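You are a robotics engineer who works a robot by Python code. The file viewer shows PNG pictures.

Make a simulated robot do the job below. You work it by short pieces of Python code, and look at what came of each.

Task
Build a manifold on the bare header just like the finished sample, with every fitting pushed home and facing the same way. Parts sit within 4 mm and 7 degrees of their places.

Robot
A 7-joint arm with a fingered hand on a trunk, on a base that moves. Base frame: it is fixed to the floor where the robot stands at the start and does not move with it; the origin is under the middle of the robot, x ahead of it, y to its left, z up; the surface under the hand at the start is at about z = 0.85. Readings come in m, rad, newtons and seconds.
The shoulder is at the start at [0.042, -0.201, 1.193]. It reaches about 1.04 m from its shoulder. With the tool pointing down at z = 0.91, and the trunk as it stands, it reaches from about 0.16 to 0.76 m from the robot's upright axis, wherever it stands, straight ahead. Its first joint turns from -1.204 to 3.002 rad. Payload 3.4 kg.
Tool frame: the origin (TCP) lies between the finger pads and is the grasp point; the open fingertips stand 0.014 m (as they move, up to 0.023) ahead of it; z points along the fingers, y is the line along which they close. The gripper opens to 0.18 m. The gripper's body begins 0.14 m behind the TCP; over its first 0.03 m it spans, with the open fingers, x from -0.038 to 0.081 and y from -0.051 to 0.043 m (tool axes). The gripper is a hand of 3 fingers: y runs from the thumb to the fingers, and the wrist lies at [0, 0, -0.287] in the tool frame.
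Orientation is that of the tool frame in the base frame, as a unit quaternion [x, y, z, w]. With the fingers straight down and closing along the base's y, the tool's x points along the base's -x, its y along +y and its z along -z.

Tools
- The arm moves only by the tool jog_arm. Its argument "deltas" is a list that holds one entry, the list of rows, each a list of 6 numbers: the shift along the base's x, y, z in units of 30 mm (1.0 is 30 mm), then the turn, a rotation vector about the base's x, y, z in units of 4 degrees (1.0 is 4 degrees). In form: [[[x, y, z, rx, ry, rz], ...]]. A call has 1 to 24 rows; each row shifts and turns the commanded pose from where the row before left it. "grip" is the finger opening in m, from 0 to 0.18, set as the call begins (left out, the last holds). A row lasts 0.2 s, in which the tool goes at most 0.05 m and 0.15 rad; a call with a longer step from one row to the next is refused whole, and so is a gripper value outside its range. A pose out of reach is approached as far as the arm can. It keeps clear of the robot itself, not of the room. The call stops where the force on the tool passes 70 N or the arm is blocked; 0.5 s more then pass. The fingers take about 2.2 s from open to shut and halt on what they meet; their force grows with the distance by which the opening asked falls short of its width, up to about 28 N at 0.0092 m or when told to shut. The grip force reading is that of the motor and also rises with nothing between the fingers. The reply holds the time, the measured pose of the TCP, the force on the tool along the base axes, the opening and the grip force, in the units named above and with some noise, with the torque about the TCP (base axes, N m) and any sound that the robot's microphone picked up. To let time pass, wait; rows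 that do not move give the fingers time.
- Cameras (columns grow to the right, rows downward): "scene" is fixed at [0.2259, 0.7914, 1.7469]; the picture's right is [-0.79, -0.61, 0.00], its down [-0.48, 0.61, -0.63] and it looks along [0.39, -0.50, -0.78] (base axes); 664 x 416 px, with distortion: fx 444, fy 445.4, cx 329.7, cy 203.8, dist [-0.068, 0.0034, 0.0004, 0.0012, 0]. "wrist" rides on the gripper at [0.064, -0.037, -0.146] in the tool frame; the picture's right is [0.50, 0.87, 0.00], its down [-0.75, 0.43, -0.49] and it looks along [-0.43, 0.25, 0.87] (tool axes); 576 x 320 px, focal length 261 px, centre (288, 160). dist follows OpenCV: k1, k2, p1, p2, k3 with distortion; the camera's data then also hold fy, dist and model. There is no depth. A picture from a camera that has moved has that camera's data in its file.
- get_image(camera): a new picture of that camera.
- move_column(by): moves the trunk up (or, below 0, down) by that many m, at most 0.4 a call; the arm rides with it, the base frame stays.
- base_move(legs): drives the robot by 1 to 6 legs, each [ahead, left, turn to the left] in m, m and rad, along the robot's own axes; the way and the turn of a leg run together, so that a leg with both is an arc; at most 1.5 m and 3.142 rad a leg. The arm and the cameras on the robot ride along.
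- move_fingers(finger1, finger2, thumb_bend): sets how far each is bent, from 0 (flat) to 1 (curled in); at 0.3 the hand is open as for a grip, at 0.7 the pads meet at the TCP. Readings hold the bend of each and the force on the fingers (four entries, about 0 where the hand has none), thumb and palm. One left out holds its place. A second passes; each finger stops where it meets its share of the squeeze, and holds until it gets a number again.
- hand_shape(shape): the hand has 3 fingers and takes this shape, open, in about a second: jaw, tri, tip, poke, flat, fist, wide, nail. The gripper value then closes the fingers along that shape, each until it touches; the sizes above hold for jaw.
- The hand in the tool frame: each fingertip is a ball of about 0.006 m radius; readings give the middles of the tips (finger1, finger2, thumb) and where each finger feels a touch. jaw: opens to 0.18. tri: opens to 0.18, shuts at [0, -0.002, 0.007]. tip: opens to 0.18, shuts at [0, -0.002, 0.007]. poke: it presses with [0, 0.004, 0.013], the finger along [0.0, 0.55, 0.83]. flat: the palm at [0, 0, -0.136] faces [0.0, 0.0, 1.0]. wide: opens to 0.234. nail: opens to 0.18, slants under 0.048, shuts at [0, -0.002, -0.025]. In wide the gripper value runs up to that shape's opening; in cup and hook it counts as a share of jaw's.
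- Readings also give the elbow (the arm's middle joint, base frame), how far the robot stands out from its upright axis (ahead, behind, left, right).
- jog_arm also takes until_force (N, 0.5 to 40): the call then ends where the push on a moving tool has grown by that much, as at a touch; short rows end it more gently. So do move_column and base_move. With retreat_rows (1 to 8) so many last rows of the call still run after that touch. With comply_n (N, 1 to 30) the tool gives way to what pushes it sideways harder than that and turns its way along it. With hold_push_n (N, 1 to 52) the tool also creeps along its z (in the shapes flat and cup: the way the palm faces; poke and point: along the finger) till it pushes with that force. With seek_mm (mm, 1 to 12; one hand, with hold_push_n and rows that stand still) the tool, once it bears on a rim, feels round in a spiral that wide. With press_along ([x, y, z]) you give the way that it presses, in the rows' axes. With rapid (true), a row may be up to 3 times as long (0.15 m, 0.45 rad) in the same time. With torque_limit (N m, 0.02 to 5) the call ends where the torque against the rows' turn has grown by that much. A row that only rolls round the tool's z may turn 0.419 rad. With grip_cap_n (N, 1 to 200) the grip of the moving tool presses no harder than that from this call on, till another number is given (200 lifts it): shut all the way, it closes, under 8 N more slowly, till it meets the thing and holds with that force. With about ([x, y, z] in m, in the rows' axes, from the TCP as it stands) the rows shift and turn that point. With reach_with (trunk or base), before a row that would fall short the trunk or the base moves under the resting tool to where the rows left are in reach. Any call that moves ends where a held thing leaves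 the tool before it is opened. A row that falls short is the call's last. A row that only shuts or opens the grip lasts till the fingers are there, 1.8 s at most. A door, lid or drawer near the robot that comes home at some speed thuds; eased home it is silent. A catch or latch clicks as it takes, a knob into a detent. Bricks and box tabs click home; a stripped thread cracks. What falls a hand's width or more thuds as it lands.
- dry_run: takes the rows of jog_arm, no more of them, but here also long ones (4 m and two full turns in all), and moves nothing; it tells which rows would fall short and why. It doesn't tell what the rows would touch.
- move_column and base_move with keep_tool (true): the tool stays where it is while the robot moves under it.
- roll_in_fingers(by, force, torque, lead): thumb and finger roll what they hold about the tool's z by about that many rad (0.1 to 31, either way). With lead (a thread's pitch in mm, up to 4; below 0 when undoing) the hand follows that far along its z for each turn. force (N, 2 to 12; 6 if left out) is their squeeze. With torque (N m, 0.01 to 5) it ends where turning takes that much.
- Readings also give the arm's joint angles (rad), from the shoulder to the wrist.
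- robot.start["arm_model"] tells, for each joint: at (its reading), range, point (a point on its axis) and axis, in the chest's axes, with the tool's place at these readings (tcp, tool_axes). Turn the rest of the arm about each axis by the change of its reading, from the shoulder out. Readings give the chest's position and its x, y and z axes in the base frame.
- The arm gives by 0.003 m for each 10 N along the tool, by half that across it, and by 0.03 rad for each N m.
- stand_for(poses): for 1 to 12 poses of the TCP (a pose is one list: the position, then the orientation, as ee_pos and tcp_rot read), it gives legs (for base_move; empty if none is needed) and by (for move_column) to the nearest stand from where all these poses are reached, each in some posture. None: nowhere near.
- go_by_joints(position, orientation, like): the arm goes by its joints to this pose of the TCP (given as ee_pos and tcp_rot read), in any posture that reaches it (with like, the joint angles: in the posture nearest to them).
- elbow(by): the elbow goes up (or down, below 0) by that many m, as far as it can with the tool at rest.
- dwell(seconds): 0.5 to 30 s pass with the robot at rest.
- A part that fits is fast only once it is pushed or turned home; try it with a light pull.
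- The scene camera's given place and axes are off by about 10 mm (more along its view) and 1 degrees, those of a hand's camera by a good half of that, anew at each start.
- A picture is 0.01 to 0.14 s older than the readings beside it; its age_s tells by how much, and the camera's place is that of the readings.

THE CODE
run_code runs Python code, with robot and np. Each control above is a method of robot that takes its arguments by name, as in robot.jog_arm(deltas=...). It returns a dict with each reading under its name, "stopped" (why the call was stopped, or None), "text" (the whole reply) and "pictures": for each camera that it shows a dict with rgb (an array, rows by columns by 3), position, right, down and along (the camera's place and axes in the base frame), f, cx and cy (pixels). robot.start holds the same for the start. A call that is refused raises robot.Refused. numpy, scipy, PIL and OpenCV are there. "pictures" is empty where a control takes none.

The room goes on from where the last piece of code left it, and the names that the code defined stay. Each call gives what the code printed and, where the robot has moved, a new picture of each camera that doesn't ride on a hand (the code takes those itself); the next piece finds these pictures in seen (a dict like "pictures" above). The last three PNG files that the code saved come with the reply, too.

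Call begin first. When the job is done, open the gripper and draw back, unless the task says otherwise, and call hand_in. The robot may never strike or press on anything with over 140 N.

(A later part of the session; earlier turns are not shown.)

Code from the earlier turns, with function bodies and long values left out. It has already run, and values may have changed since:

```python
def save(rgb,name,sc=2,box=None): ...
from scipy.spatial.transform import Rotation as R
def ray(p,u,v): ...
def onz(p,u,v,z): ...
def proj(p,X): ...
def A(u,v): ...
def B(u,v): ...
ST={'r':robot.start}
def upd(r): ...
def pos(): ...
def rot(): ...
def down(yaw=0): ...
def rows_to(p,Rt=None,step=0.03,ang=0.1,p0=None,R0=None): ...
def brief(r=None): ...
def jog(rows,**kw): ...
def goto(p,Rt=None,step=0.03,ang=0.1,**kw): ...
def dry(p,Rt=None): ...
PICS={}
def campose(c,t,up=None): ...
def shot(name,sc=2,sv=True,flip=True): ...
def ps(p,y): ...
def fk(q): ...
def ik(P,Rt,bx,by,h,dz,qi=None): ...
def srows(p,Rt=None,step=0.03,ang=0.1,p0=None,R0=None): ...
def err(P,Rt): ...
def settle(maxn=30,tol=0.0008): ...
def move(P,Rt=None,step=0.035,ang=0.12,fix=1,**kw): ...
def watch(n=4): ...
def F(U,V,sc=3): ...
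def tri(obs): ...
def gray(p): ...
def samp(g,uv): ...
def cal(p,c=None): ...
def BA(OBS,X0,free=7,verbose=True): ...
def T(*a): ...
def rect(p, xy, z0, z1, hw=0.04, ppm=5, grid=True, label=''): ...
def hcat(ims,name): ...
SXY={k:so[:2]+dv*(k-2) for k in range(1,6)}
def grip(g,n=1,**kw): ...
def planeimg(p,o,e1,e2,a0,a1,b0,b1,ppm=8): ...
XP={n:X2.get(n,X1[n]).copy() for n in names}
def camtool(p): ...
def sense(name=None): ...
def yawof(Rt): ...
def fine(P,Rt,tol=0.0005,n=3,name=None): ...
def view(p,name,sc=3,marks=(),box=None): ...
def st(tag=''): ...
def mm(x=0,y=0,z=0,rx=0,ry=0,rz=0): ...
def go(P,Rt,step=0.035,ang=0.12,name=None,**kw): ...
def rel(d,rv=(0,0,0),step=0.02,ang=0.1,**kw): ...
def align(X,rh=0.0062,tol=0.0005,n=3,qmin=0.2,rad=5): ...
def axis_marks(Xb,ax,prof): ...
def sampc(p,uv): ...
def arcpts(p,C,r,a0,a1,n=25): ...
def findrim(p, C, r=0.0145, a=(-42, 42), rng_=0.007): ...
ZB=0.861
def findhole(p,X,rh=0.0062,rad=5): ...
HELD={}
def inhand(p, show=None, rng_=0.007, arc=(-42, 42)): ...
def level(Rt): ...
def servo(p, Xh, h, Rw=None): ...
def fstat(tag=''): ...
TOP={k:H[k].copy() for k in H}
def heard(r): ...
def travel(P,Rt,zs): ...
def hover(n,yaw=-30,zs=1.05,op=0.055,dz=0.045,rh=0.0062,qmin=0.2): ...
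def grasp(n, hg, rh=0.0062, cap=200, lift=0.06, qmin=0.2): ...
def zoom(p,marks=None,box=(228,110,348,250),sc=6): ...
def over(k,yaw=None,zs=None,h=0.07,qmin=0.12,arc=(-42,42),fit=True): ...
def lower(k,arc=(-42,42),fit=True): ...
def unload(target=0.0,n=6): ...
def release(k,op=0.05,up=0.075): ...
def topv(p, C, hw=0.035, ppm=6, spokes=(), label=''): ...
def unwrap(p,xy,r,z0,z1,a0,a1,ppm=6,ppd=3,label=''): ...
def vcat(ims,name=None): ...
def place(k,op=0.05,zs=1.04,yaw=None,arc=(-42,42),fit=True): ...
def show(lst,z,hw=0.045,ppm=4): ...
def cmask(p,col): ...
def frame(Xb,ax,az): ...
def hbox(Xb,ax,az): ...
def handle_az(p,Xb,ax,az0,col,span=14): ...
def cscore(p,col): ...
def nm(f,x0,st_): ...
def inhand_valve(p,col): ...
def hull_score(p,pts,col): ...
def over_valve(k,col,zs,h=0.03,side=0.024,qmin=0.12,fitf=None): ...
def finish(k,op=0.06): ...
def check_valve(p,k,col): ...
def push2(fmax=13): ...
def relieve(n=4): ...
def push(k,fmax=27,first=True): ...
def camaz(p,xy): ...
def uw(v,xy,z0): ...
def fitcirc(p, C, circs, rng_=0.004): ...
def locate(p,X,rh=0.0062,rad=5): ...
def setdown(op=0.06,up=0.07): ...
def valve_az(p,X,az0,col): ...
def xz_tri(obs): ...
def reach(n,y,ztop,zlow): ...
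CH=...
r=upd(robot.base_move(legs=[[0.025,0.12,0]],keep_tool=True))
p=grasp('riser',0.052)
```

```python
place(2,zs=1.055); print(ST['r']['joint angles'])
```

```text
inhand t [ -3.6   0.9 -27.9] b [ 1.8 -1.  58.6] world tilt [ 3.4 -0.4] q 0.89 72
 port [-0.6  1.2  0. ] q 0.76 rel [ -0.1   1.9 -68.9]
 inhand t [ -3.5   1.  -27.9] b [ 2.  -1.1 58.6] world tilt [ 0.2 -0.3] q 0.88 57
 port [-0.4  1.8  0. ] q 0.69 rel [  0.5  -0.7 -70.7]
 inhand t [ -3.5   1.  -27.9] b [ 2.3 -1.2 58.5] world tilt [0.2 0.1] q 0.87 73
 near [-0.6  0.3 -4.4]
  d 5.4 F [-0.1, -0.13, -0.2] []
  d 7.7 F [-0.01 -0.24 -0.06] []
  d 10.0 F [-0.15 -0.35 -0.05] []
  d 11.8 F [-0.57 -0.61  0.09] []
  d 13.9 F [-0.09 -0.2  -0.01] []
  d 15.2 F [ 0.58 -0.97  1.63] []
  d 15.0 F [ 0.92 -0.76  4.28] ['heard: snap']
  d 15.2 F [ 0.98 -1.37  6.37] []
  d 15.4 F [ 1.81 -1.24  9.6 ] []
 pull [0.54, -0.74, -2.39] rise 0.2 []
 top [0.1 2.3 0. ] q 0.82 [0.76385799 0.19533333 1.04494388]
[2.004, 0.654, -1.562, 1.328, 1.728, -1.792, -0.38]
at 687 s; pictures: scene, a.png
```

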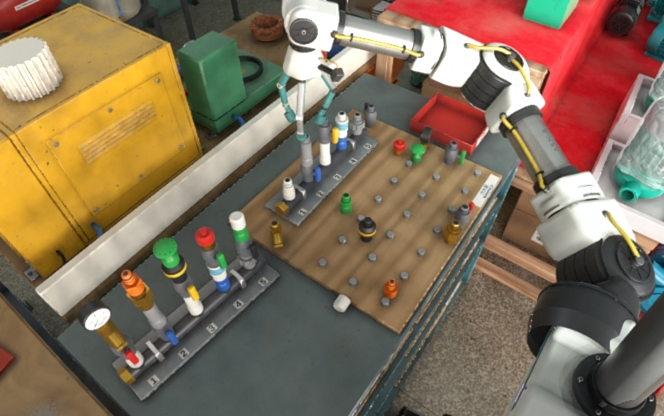

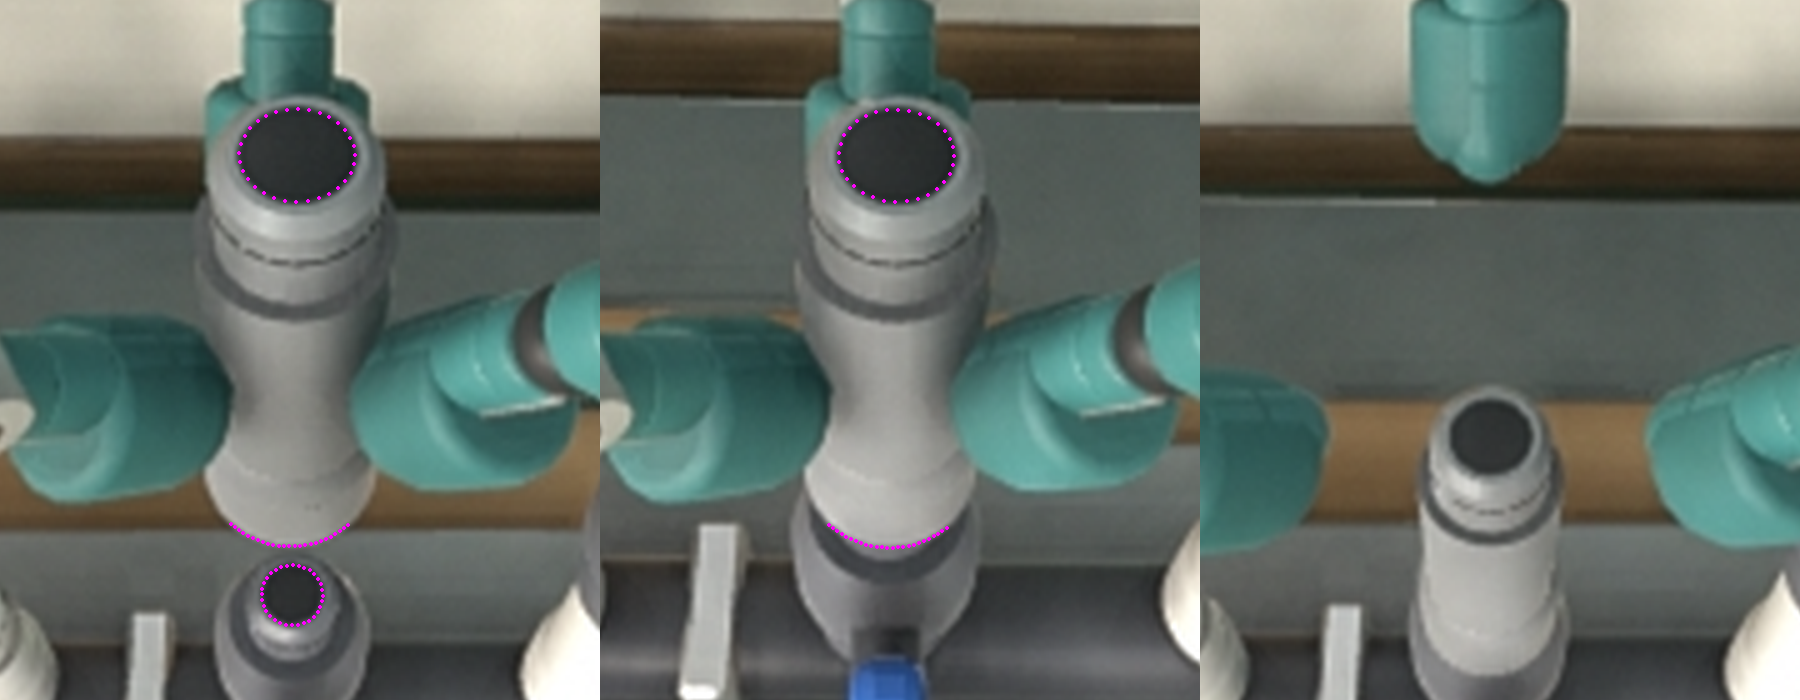

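```python
p=go([0.6,0.15,1.12],down(-30))
r=upd(robot.move_column(by=0.17,keep_tool=True)); print(r['chest position'],r['stopped']); print(settle())
reach('hex',-30,1.0,0.9); reach('vred',52,1.0,0.9); reach('orange',-30,1.0,0.89)
r1=hcat([topv(cal(PICS[v]),np.r_[XP[n][:2],z],label=v,spokes=range(0,360,30)) for n,v,z in (('hex','hv',0.907),('hex','b5',0.907),('orange','b1',0.888),('orange','b6',0.888))],None)
r2=hcat([unwrap(cal(PICS[v]),SXY[2],0.0205,1.03,1.08,110,250,label=v) for v in ('s1','s2','s3')],None)
r3=hcat([unwrap(cal(PICS[v]),SXY[2],0.0165,1.08,1.11,110,250,label=v) for v in ('s1','s2','s3')],None)
vcat([r1,r2,r3],'a.png')
```

```text
[0.0669, 0.4656, 1.3318] None
2
hex would fall short: row 3 (row 3: joint 4 at its end (1 is at the shoulder); short by 0.02 m and 0.0 rad; another posture of the arm reaches the last pose; with reach_with the robot looks for a place from which the rows are in reach)
vred every row is in reach
orange would fall short: row 3 (row 3: joint 4 at its end (1 is at the shoulder); short by 0.012 m and 0.0 rad; another posture of the arm reaches the last pose; with reach_with the robot looks for a place from which the rows are in reach)
at 695 s; pictures: scene, a.png
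```

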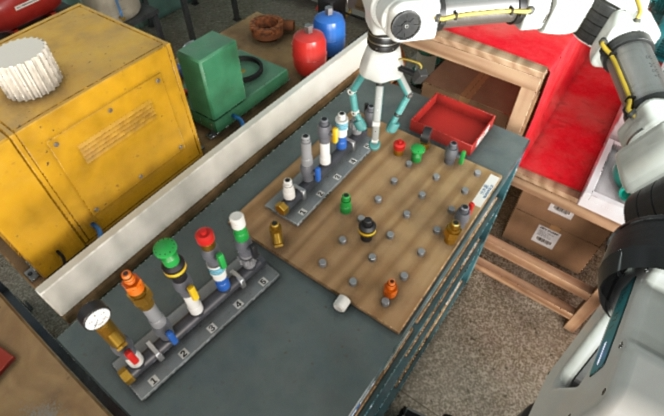

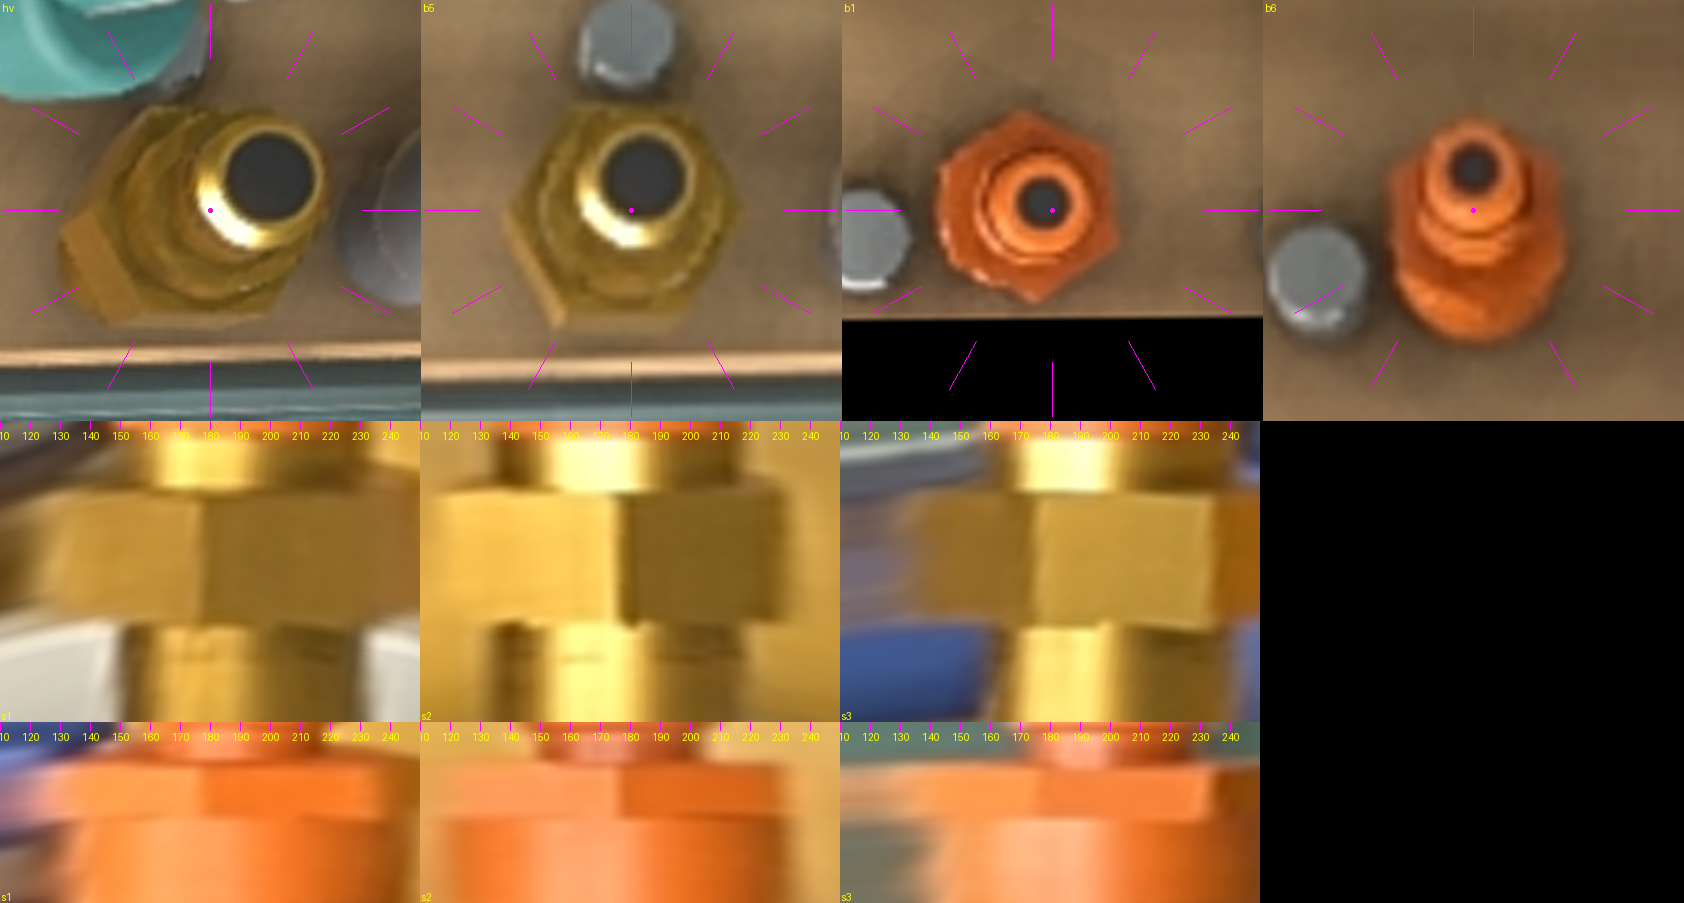

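```python
r=upd(robot.move_column(by=0.08,keep_tool=True)); print(r['chest position'],r['stopped'],r['trunk travel left (down, up)']); print(settle())
reach('hex',-35,1.0,0.9)
p=go([0.48,0.12,1.02],down(-35))
hover('hex',yaw=-35,zs=0.98,op=0.048)
p=sense('hhex'); print(ST['r']['joint angles'])
def hexpts(C,r,az,n=6):
    a=np.radians(az+np.arange(7)*60); V=np.c_[np.cos(a),np.sin(a),0*a]*r+C
    return V
def hex_az(p,C,r,az0,span=12):
    def sc(az):
        t=[]
        for dr in (-0.0006,0.0006):
            V=hexpts(C,r+dr,az); t.append(sampc(p,proj(p,np.concatenate([V[i]+(V[i+1]-V[i])*np.linspace(.05,.95,10)[:,None] for i in range(6)]))))
        return np.sqrt(np.linalg.norm(t[0]-t[1],axis=1)).mean()
    azs=np.arange(az0-span,az0+span,0.5); s_=np.array([sc(a) for a in azs]); return azs[s_.argmax()],s_.max()
Xn,q=locate(p,XP['hex'])
for r_ in (0.0195,0.02,0.0205): print(r_,hex_az(p,np.r_[Xn[:2],ZB+0.047],r_,30))
view(p,'a',5,[hexpts(np.r_[Xn[:2],ZB+0.047],0.02,30)],(168,110,408,290))
```

```text
[0.0653, 0.466, 1.4056] the arm was blocked (head on something outside, behind, 2.25 m up); the commanded pose is now the measured one [-0.512, 0.031]
2
hex every row is in reach
STOPPED stopped in row 8: the arm was blocked; the commanded pose is now the measured one
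 align [ 1.8 -0.3] q 0.76
 align [-1.3  0.1] q 0.77
 align [ 0.5 -0.4] q 0.76
hex moved by [0.5 0.4 0. ]
[1.501, 1.517, -2.025, 2.477, 1.14, -1.26, 0.063]
0.0195 (np.float64(27.0), np.float32(5.250068))
0.02 (np.float64(29.5), np.float32(5.193312))
0.0205 (np.float64(29.5), np.float32(4.682037))
at 706 s; hardest press of base, trunk or arm so far: 89 N; pictures: scene, a.png
```

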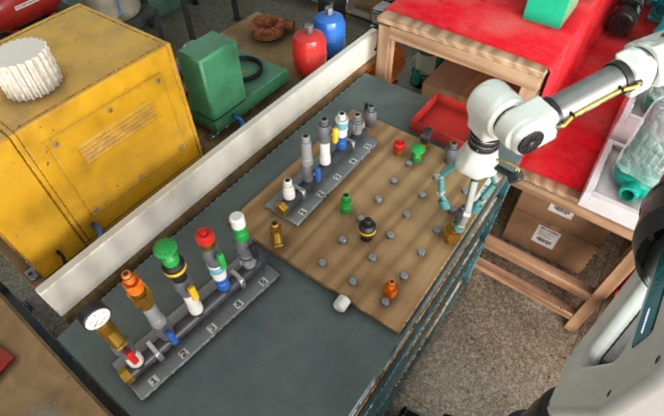

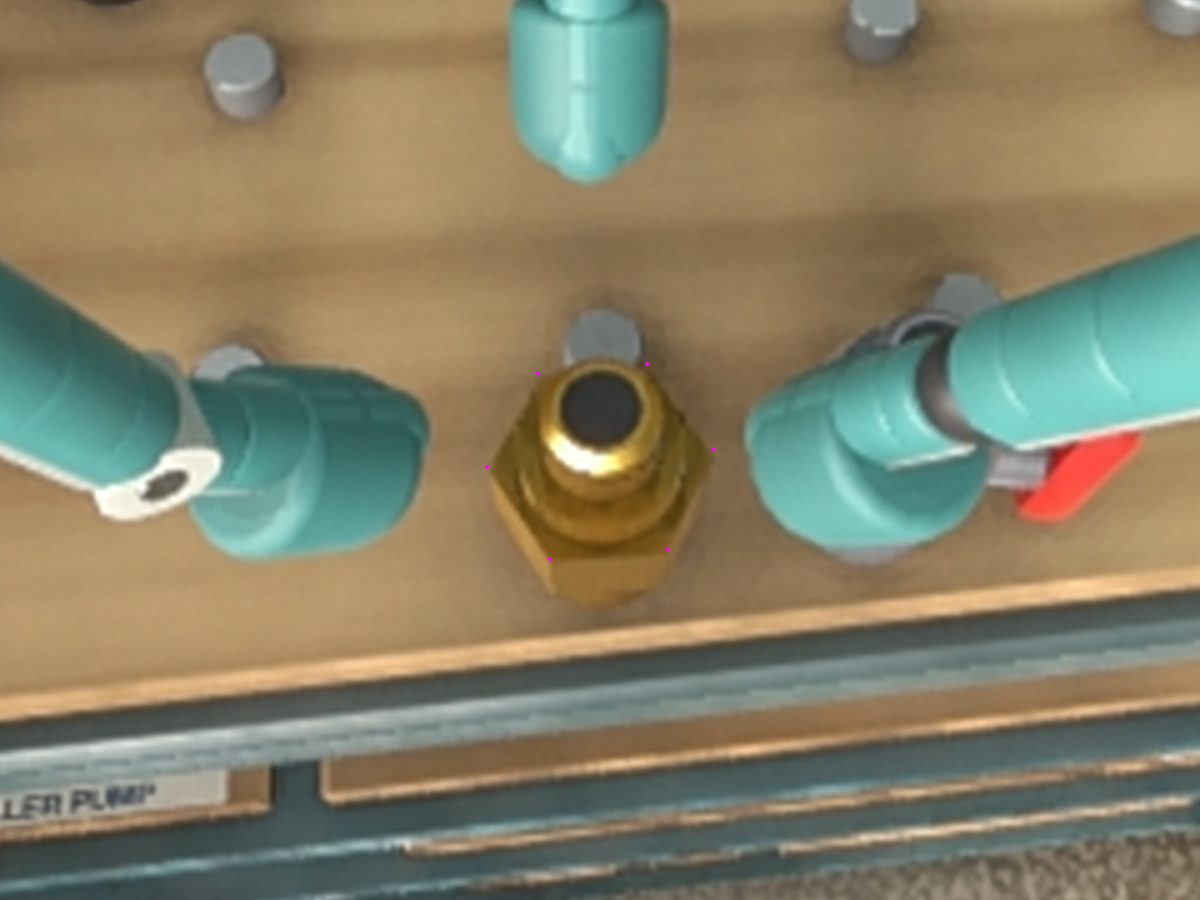

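```python
r=upd(robot.dwell(seconds=0.5)); print(r['text'])
r=upd(robot.move_column(by=-0.02,keep_tool=True)); print(r['text'])
```

```text
t: 706.7
ee_pos: [0.3858, 0.1182, 0.9737]
tcp_rot: [0.299, 0.954, 0.002, -0.001]
wrist_force: [-0.5, 0.0, 0.6]
mean force: [-0.07, -0.28, 0.4]
ft_torque: [-0.02, -0.01, 0.0]
opening: 0.0497
gripper_force: 0.0
shape: jaw
bend: [0.59, 0.59, 0.59]
finger forces: [0.1, 0.1, 0.0, 0.1, 0.1, 0.0]
fingertips: [[0.0266, 0.0155, 0.0079], [-0.0267, 0.0156, 0.007], [-0.0002, -0.0298, 0.0063]]
joint angles: [1.501, 1.517, -2.025, 2.477, 1.14, -1.26, 0.063]
elbow: [0.1279, -0.1112, 1.3855]
trunk travel left (down, up): [-0.507, 0.035]
robot x, y, heading: [0.0628, 0.4739, -0.005]
stands out: [0.401, 0.281, 0.265, 0.664]
chest position: [0.0637, 0.464, 1.4014]
chest axes: [[1.0, -0.0026, -0.0021], [0.0026, 1.0, 0.0056], [0.0021, -0.0056, 1.0]]
hardest press of base, trunk or arm so far: 89 N
stops so far: 2
t: 707.7
ee_pos: [0.3851, 0.1188, 0.9753]
tcp_rot: [0.299, 0.954, 0.003, 0.0]
wrist_force: [-0.4, 0.2, 0.1]
ft_torque: [0.02, 0.0, -0.04]
opening: 0.0497
gripper_force: 0.1
shape: jaw
bend: [0.59, 0.59, 0.59]
finger forces: [0.1, 0.1, 0.0, 0.0, 0.0, 0.0]
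fingertips: [[0.0266, 0.0155, 0.0079], [-0.0267, 0.0156, 0.007], [-0.0002, -0.0298, 0.0063]]
joint angles: [1.525, 1.541, -1.979, 2.503, 1.194, -1.306, 0.047]
elbow: [0.1211, -0.1143, 1.369]
trunk travel left (down, up): [-0.487, 0.055]
robot x, y, heading: [0.0628, 0.4739, -0.005]
stands out: [0.4, 0.281, 0.265, 0.664]
chest position: [0.0645, 0.4647, 1.3829]
chest axes: [[1.0, -0.0025, -0.0028], [0.0026, 1.0, 0.0057], [0.0028, -0.0057, 1.0]]
hardest press of base, trunk or arm so far: 89 N
stops so far: 2
at 708 s; hardest press of base, trunk or arm so far: 89 N; pictures: scene
```

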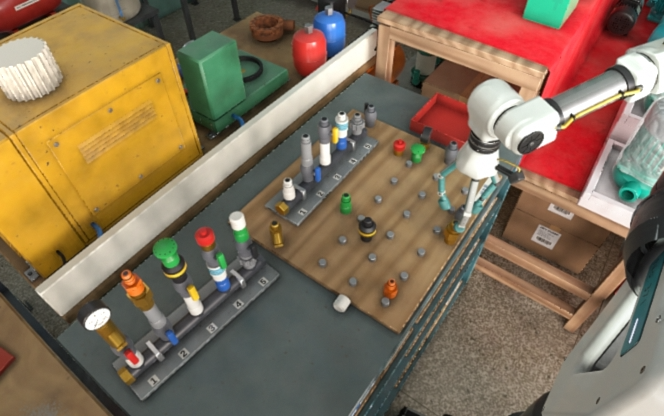

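```python
def jog(rows,**kw):
    for i in range(0,len(rows),24):
        r=upd(robot.jog_arm(deltas=[[list(map(float,x)) for x in rows[i:i+24]]],**kw))
        if r['stopped']:
            print('STOPPED',r['stopped'])
            if 'as much as was asked' not in r['stopped']: raise RuntimeError(r['stopped'])
            break
    return r
def col(by):
    assert ST['r']['chest position'][2]+by<1.33
    r=upd(robot.move_column(by=by,keep_tool=True)); print('chest',r['chest position'],r['stopped'])
    if r['stopped']: raise RuntimeError(r['stopped'])
    settle()
def base(a,l):
    r=upd(robot.base_move(legs=[[a,l,0]],keep_tool=True)); print('base',r['robot x, y, heading'],r['stopped'])
    if r['stopped']: raise RuntimeError(r['stopped'])
    print(settle(40))
rel([0.03,0,0.0],step=0.01); print(ST['r']['chest position'],ST['r']['joint angles'])
col(-0.04)
rel([0.06,0,0.02],step=0.015); print(ST['r']['chest position'],ST['r']['joint angles'])
col(-0.09)
base(-0.05,0); print(ST['r']['text'])
reach('hex',-35,1.0,0.9); reach('vred',52,1.0,0.9); reach('orange',-30,1.0,0.89)
```

```text
[0.0647, 0.4648, 1.3829] [1.531, 1.471, -1.95, 2.426, 1.241, -1.304, 0.035]
Traceback (most recent call last):
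  File "code72", line 20, in <module>
    col(-0.04)
    ~~~^^^^^^^
  File "code72", line 11, in col
    assert ST['r']['chest position'][2]+by<1.33
           ^^^^^^^^^^^^^^^^^^^^^^^^^^^^^^^^^^^^
AssertionError
at 709 s; hardest press of base, trunk or arm so far: 89 N; pictures: scene
```

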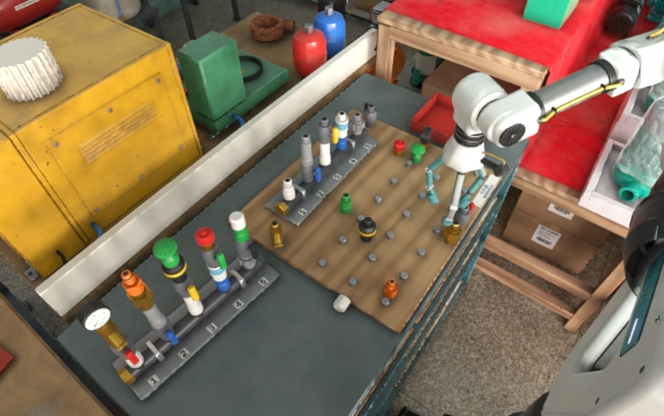

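```python
def col(by):
    assert by<0 or ST['r']['chest position'][2]+by<1.33
    r=upd(robot.move_column(by=by,keep_tool=True)); print('chest',r['chest position'],r['stopped'])
    if r['stopped']: raise RuntimeError(r['stopped'])
    settle()
col(-0.04)
rel([0.06,0,0.02],step=0.015); print(ST['r']['chest position'],ST['r']['joint angles'])
col(-0.09)
base(-0.05,0); print(ST['r']['text'])
reach('hex',-35,1.0,0.9); reach('vred',52,1.0,0.9); reach('orange',-30,1.0,0.89)
```

```text
chest [0.0657, 0.4642, 1.3433] None
[0.0649, 0.4639, 1.3458] [1.655, 1.374, -1.855, 2.309, 1.442, -1.408, -0.021]
chest [0.0715, 0.4658, 1.2587] None
base [0.0121, 0.4716, 0.001] None
2
t: 720.8
ee_pos: [0.4754, 0.1175, 0.9951]
tcp_rot: [0.299, 0.954, 0.002, -0.001]
wrist_force: [-0.8, -0.3, 0.1]
mean force: [0.12, -0.14, -0.06]
ft_torque: [-0.01, -0.03, 0.02]
opening: 0.0497
gripper_force: 0.2
shape: jaw
bend: [0.59, 0.59, 0.59]
finger forces: [0.0, 0.1, 0.0, 0.1, 0.0, 0.0]
fingertips: [[0.0266, 0.0155, 0.0079], [-0.0267, 0.0156, 0.007], [-0.0002, -0.0298, 0.0063]]
joint angles: [1.742, 1.295, -1.669, 2.19, 1.625, -1.581, -0.072]
elbow: [0.1752, -0.089, 1.2779]
trunk travel left (down, up): [-0.37, 0.173]
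robot x, y, heading: [0.0123, 0.4716, 0.001]
stands out: [0.541, 0.282, 0.265, 0.643]
chest position: [0.0223, 0.4657, 1.2642]
chest axes: [[0.9996, -0.0024, -0.0286], [0.0025, 1.0, 0.0055], [0.0286, -0.0055, 0.9996]]
hardest press of base, trunk or arm so far: 89 N
stops so far: 2
hex every row is in reach
vred every row is in reach
orange every row is in reach
at 721 s; hardest press of base, trunk or arm so far: 89 N; pictures: scene
```

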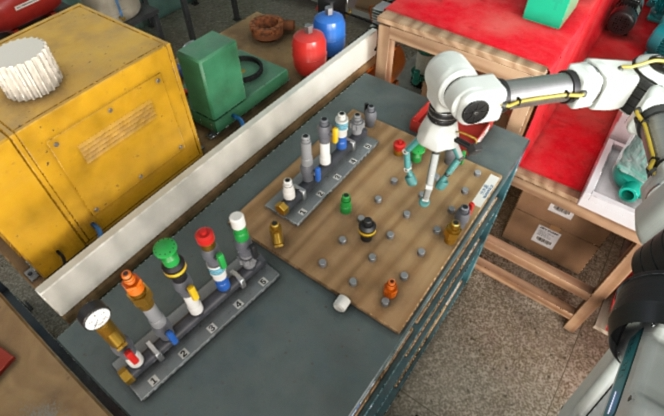

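```python
hover('hex',yaw=-34,zs=0.99,op=0.048)
p=grasp('hex',0.036); Xt,Xb,ax=inhand(p,arc=(-30,30)); 
for r_ in (0.0195,0.02): print(r_,hex_az(p,Xb+ax*0.047,r_,30))
zoom(p,HELD['marks']+[hexpts(Xb+ax*0.047,0.02,30)],box=(218,80,358,250)).save('b.png'); print(ST['r']['joint angles'],yawof(p['tcprot']))
```

```text
align [0.8 0.3] q 0.77
 align [-0.4  0.2] q 0.73
hex moved by [ 0.1 -1.1  0. ]
 down [ 0.5 -0.8 26.3] q 0.75 tcp z 0.9039 0.9034
 grip 0.0323 [17.8, 18.3, 0.1, 0.0, 18.3, 0.0] [[0.0124, 0.008, 0.0072], [-0.0161, 0.0102, 0.007], [0.0004, -0.0175, 0.0064]] [-0.24, 0.07, -0.36]
 lifted [385.  117.5 962.3] F [-0.2, -1.0, -0.9] T [0.01, 0.02, -0.03] op 0.032 None []
 inhand t [ -2.7   0.1 -27.4] b [-1.9 -1.2 42.7] world tilt [1.1 0.8] q 0.75 35
0.0195 (np.float64(30.0), np.float32(4.6934094))
0.02 (np.float64(29.5), np.float32(4.8515353))
[1.623, 1.494, -1.606, 2.464, 1.553, -1.569, -0.002] -34.496678535817836
at 735 s; hardest press of base, trunk or arm so far: 89 N; pictures: scene, b.png
```

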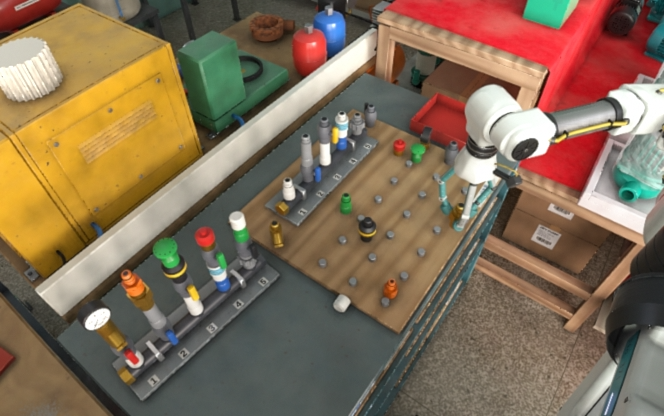

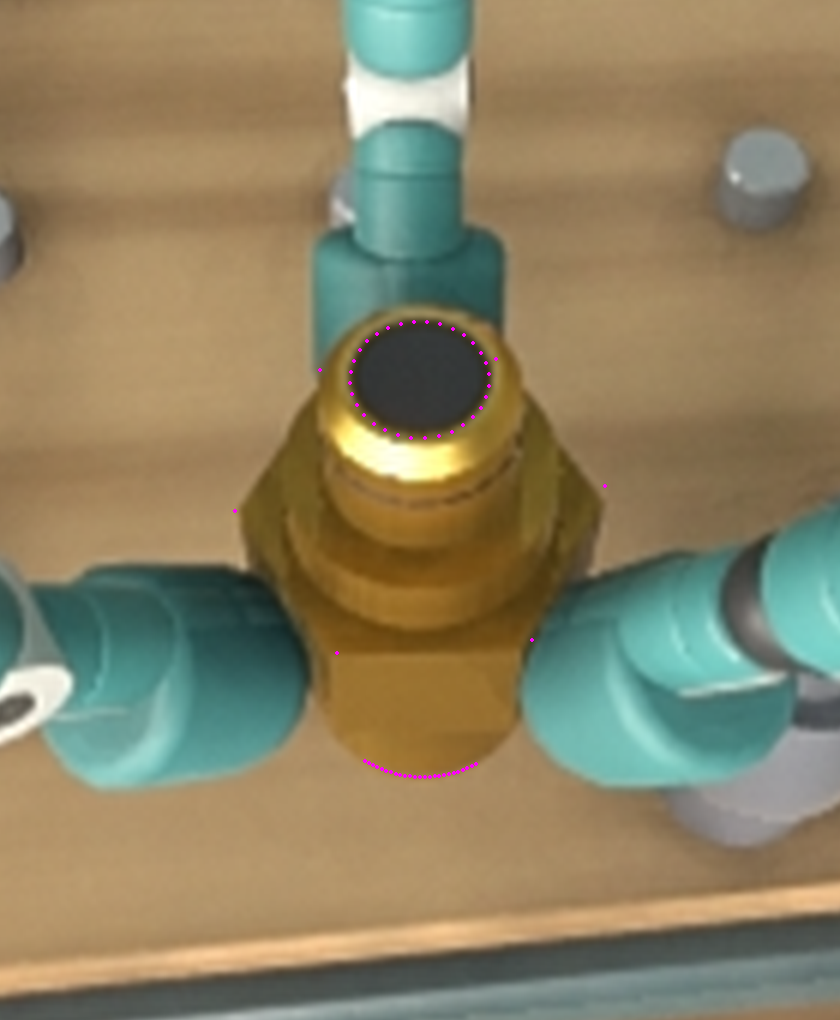

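```python
rel([0.02,0,0.035]); p=go([0.56,0.17,1.14],down(-61))
print(dry([0.764,0.195,1.16],down(-61)).split('\n')[0], ST['r']['chest position'])
```

```text
every row is in reach [0.0247, 0.4666, 1.2612]
at 739 s; hardest press of base, trunk or arm so far: 89 N; pictures: scene
```

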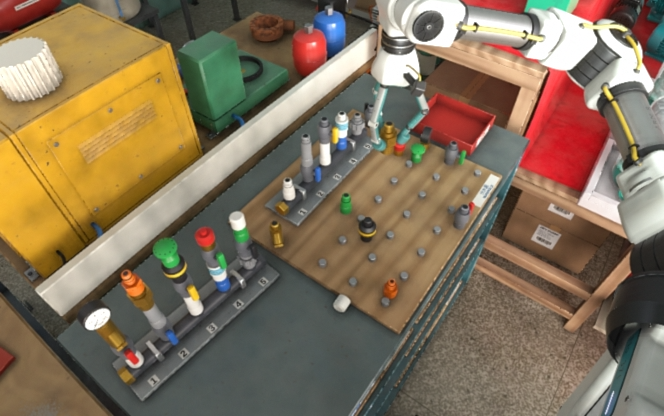

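```python
TOP[2][:2]+=[0,0.001]
p=over(2,yaw=-61,zs=1.155,arc=(-30,30)); print(ST['r']['joint angles'],ST['r']['chest position'])
Xt=p['tcp']+p['tcprot'].apply(HELD['t']); Xb=p['tcp']+p['tcprot'].apply(HELD['b']); ax=(Xt-Xb)/0.07
print(hex_az(p,Xb+ax*0.047,0.0198,1.4))
hcat([zoom(p,box=(218,80,358,250)),topv(p,Xb+ax*0.047,ppm=12,hw=0.03,spokes=np.arange(0,360,60)+1.4)],'a.png')
```

```text
inhand t [ -2.6  -0.5 -27.4] b [-1.3 -0.9 42.7] world tilt [ 0.7 -1.1] q 0.76 50
 port [-1.4  0.8  0. ] q 0.91 rel [  2.6  -2.8 -69.8]
 inhand t [ -2.6  -0.5 -27.4] b [-1.4 -1.1 42.7] world tilt [0.2 0.1] q 0.76 28
 port [-1.4 -0.2  0. ] q 0.97 rel [  0.4   0.3 -68.2]
[1.845, 0.361, -1.522, 0.754, 1.607, -1.824, -0.11] [0.0259, 0.4682, 1.2599]
(np.float64(1.4000000000000004), np.float32(4.854407))
at 745 s; hardest press of base, trunk or arm so far: 89 N; pictures: scene, a.png
```

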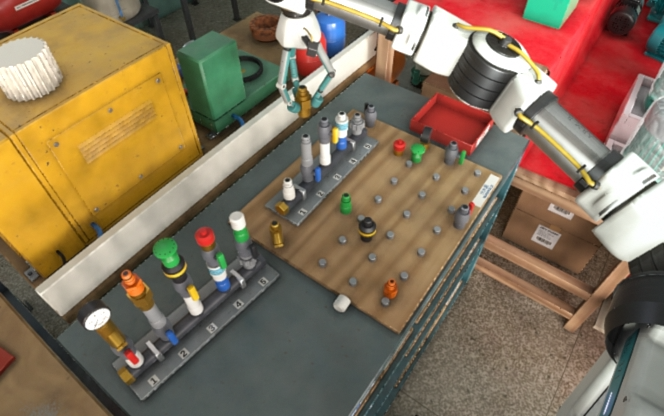

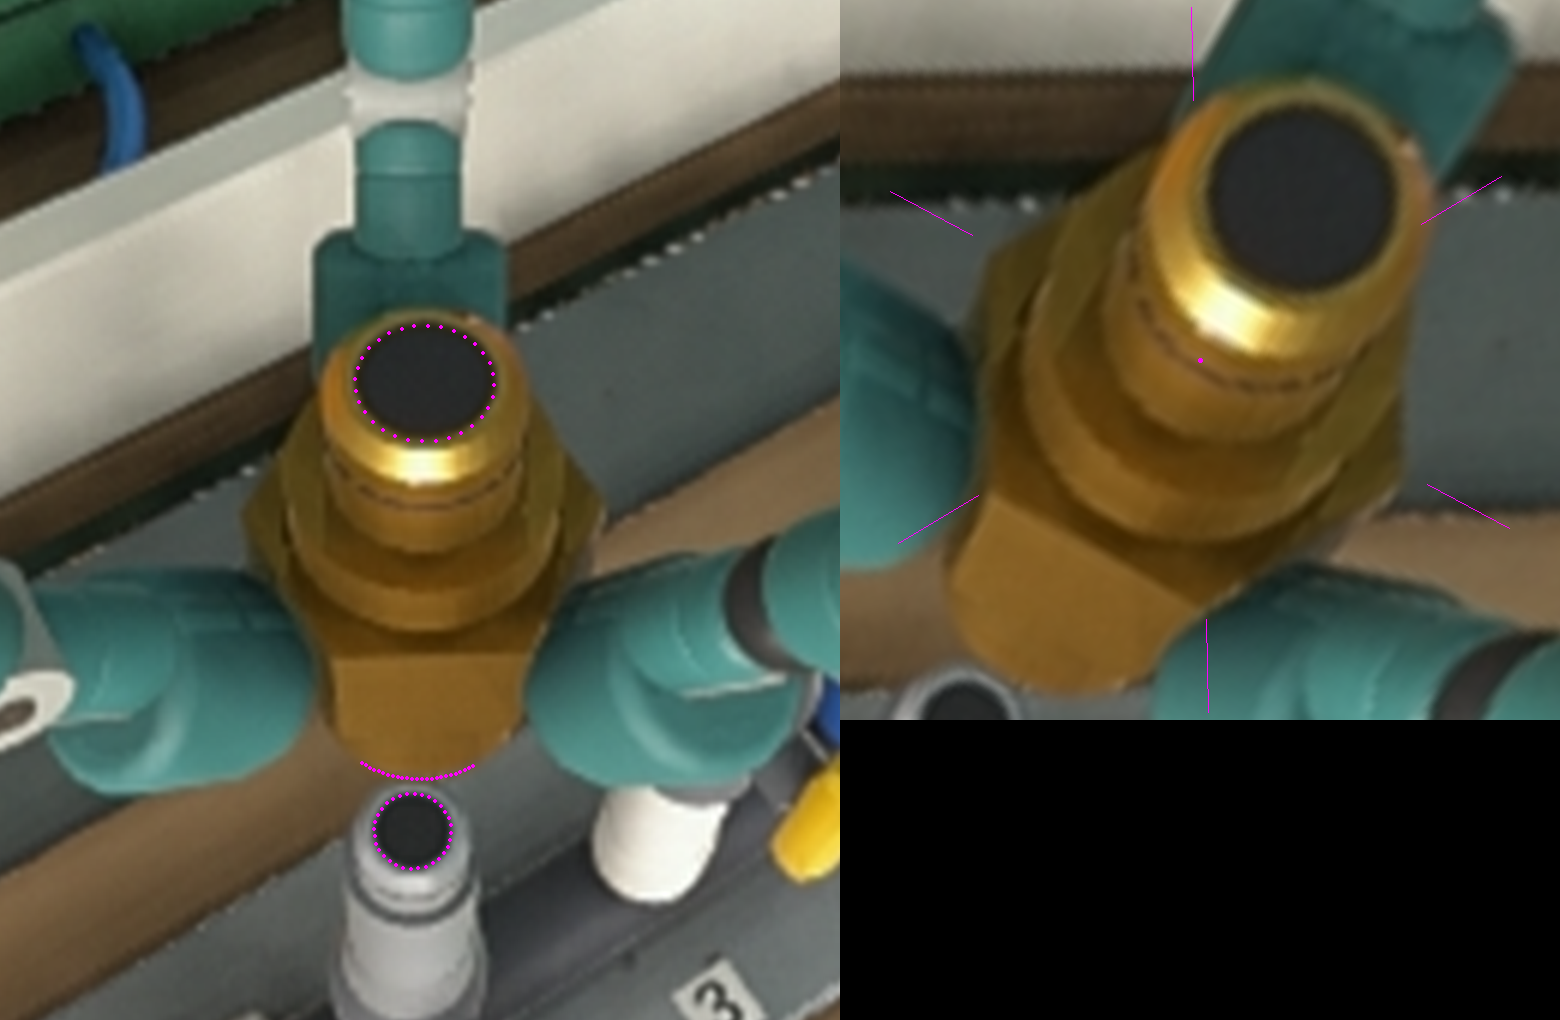

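```python
p=finish(2,op=0.055); zoom(p,[],box=(188,120,388,300),sc=5).save('a.png')
```

```text
near [ 0.8 -0.8 -4.4]
  d 3.4 F [-0.19, 0.19, 3.77] []
  d 5.5 F [0.25 0.06 3.4 ] []
  d 5.2 F [0.34 0.09 5.23] []
  d 6.4 F [-0.09  0.15  7.16] []
  d 7.6 F [-0.23  0.28  9.51] []
  d 8.8 F [ 0.2  -0.3  11.74] []
  d 9.3 F [ 0.64 -0.64 13.41] []
  d 12.3 F [ 0.29 -0.03 11.49] ['heard: snap']
  d 12.5 F [ 0.67 -0.84 13.41] []
 pull [0.06, 0.38, -3.37] rise 0.2 []
 top [-0.1 -0.5  0. ] q 0.75 [0.76385799 0.19633333 1.09994388]
at 782 s; hardest press of base, trunk or arm so far: 89 N; pictures: scene, a.png
```

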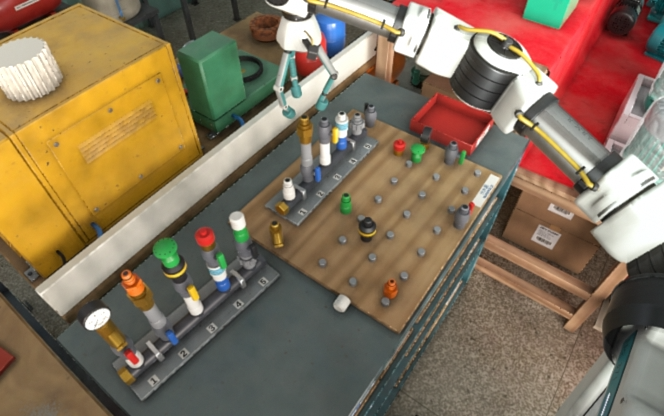

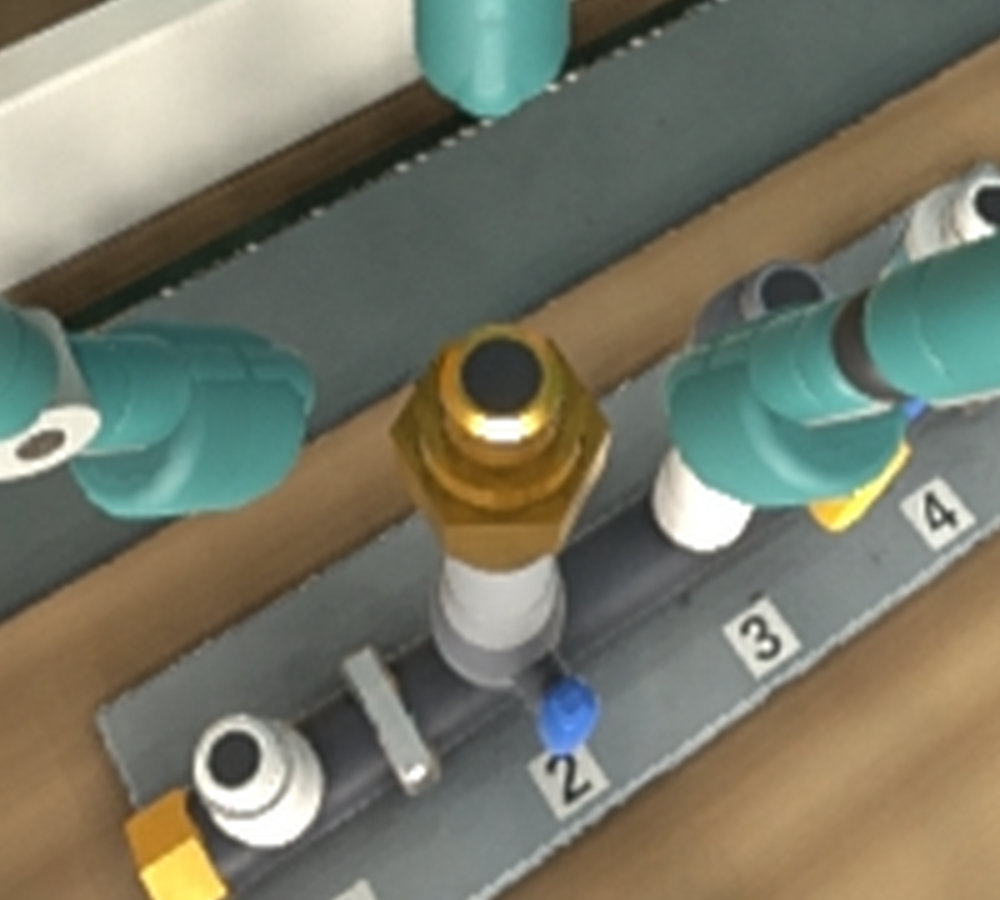

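```python
TOP[2][2]+=0.0025
p=go([0.6,0.15,1.15],down(-20)); p=go([0.45,0.08,1.02],down(45))
Xn=hover('vred',yaw=45,zs=0.99,op=0.055)
p=sense('hv'); az,mk=valve_az(p,Xn,262,'red'); print(ST['r']['joint angles'],ST['r']['chest position'])
view(p,'a',5,mk,(168,110,408,290))
```

```text
align [0.8 0.9] q 0.70
 align [0.1 0.5] q 0.73
vred moved by [-0.7  1.3  0. ]
 handle az 259.4 q 0.58
[1.548, 1.59, -1.487, 2.374, 1.587, -1.59, -1.571] [0.0232, 0.4648, 1.2541]
at 794 s; hardest press of base, trunk or arm so far: 89 N; pictures: scene, a.png
```

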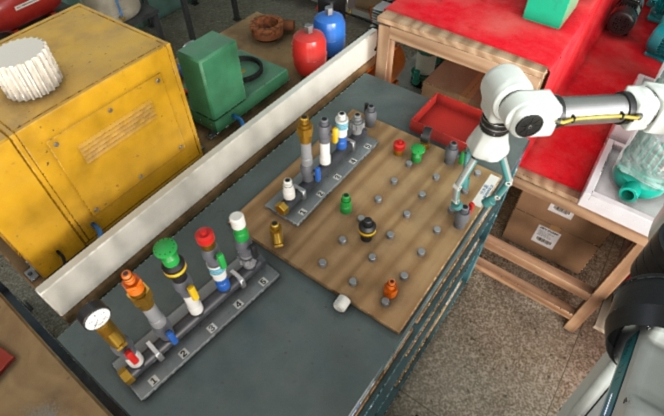

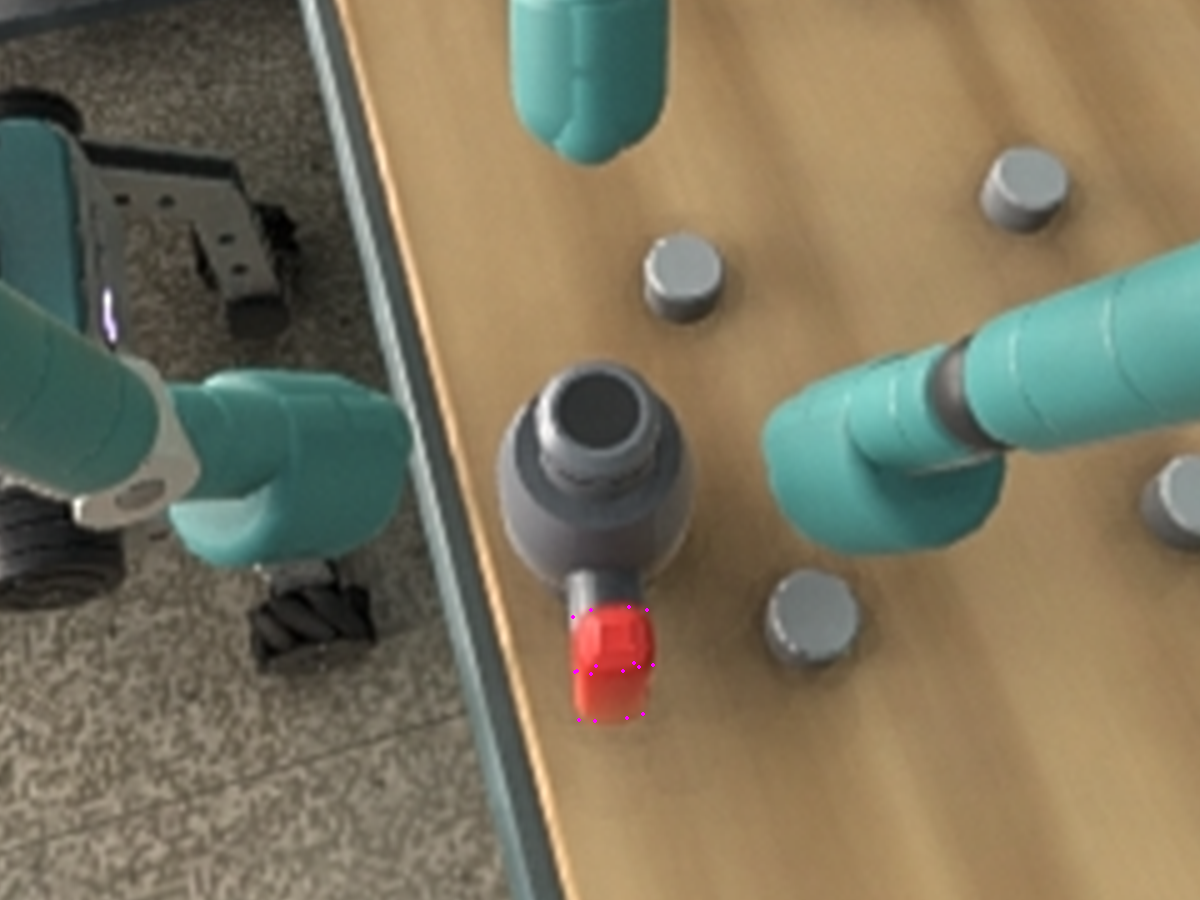

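```python
p=grasp('vred',0.036); HELD['daz']=az-yawof(p['tcprot']); inhand_valve(p,'red'); i1=zoom(p,box=(228,100,348,280),sc=5)
rel([0.02,0,0.045]); p=go([0.60,0.30,1.075],down(-33))
i2=over_valve(1,'red',1.07,side=0.028)
hcat([i1,i2,zoom(HELD['p'],box=(228,100,348,280),sc=5)],'a.png')
```

```text
down [ 0.3  0.7 26.2] q 0.73 tcp z 0.9048 0.9052
 grip 0.0321 [17.3, 18.0, 0.1, 0.0, 18.7, 0.1] [[0.0121, 0.0076, 0.0071], [-0.0179, 0.0119, 0.0064], [0.0, -0.0167, 0.006]] [0.03, -0.55, 0.05]
 lifted [389.8  59.6 964.6] F [0.3, 0.3, -0.3] T [0.01, 0.02, 0.02] op 0.0319 None []
 inhand t [ -4.6   1.4 -26.5] b [-3.9  0.4 43.5] world tilt [-0.4  0.9] az 262.0 daz 217.1 q 0.73 0.70
 inhand t [ -4.3  -0.2 -26.5] b [-3.9 -0.  43.5] world tilt [-0.  -0.3] az 179.8 daz 215.7 q 0.66 0.73
 port [0.1 1.2 0. ] q 1.20
 inhand t [ -3.9  -0.2 -26.5] b [-3.7 -0.6 43.5] world tilt [0.3 0.7] az 182.2 daz 216.6 q 0.66 0.82
 rel [  1.5   3.5 -29.7]
at 813 s; hardest press of base, trunk or arm so far: 89 N; pictures: scene, a.png
```

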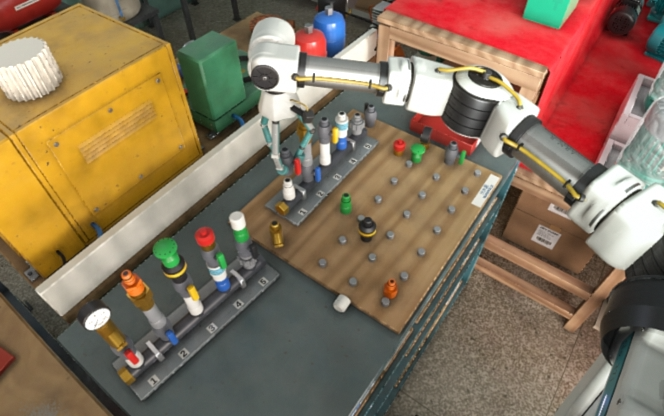

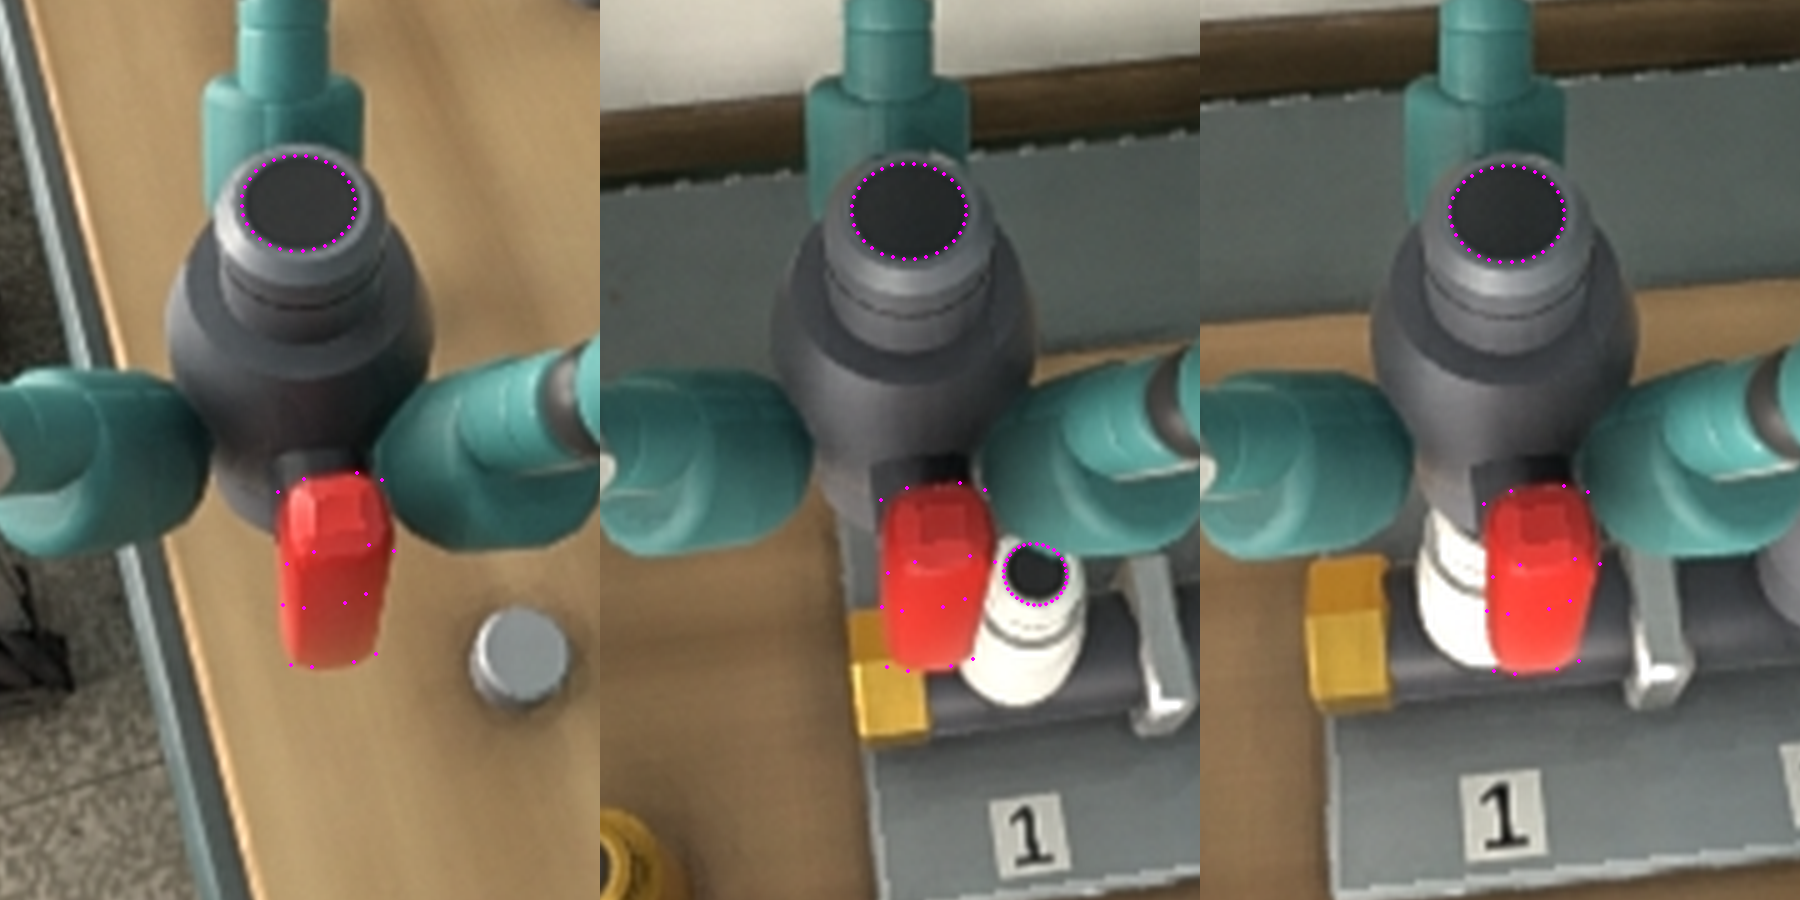

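```python
p=finish(1,op=0.052); check_valve(p,1,'red').save('a.png')
```

```text
near [ 0.3 -0.6 -5.4]
  d 3.8 F [-0.61, -1.41, 2.63] []
  d 5.6 F [-0.38 -0.96  4.25] []
  d 8.0 F [-0.19 -1.53  3.73] []
  d 9.0 F [-0.8  -1.34  5.67] []
  d 11.1 F [-0.75 -1.51  7.34] []
  d 10.0 F [-1.08 -1.63 10.17] []
  d 12.0 F [-0.31 -1.76 12.03] []
  d 12.4 F [-0.04 -1.06 13.83] []
  d 15.9 F [-0.29 -0.57 12.97] ['heard: snap']
  d 15.3 F [ 0.7  -0.61 14.32] []
 pull [1.27, 0.36, -2.75] rise 0.2 []
 top [-1.1  0.6  0. ] q 0.68 [0.76203944 0.27031128 1.0155    ]
handle az [182.25585938] -0.7617214238820491
at 837 s; hardest press of base, trunk or arm so far: 89 N; pictures: scene, a.png
```

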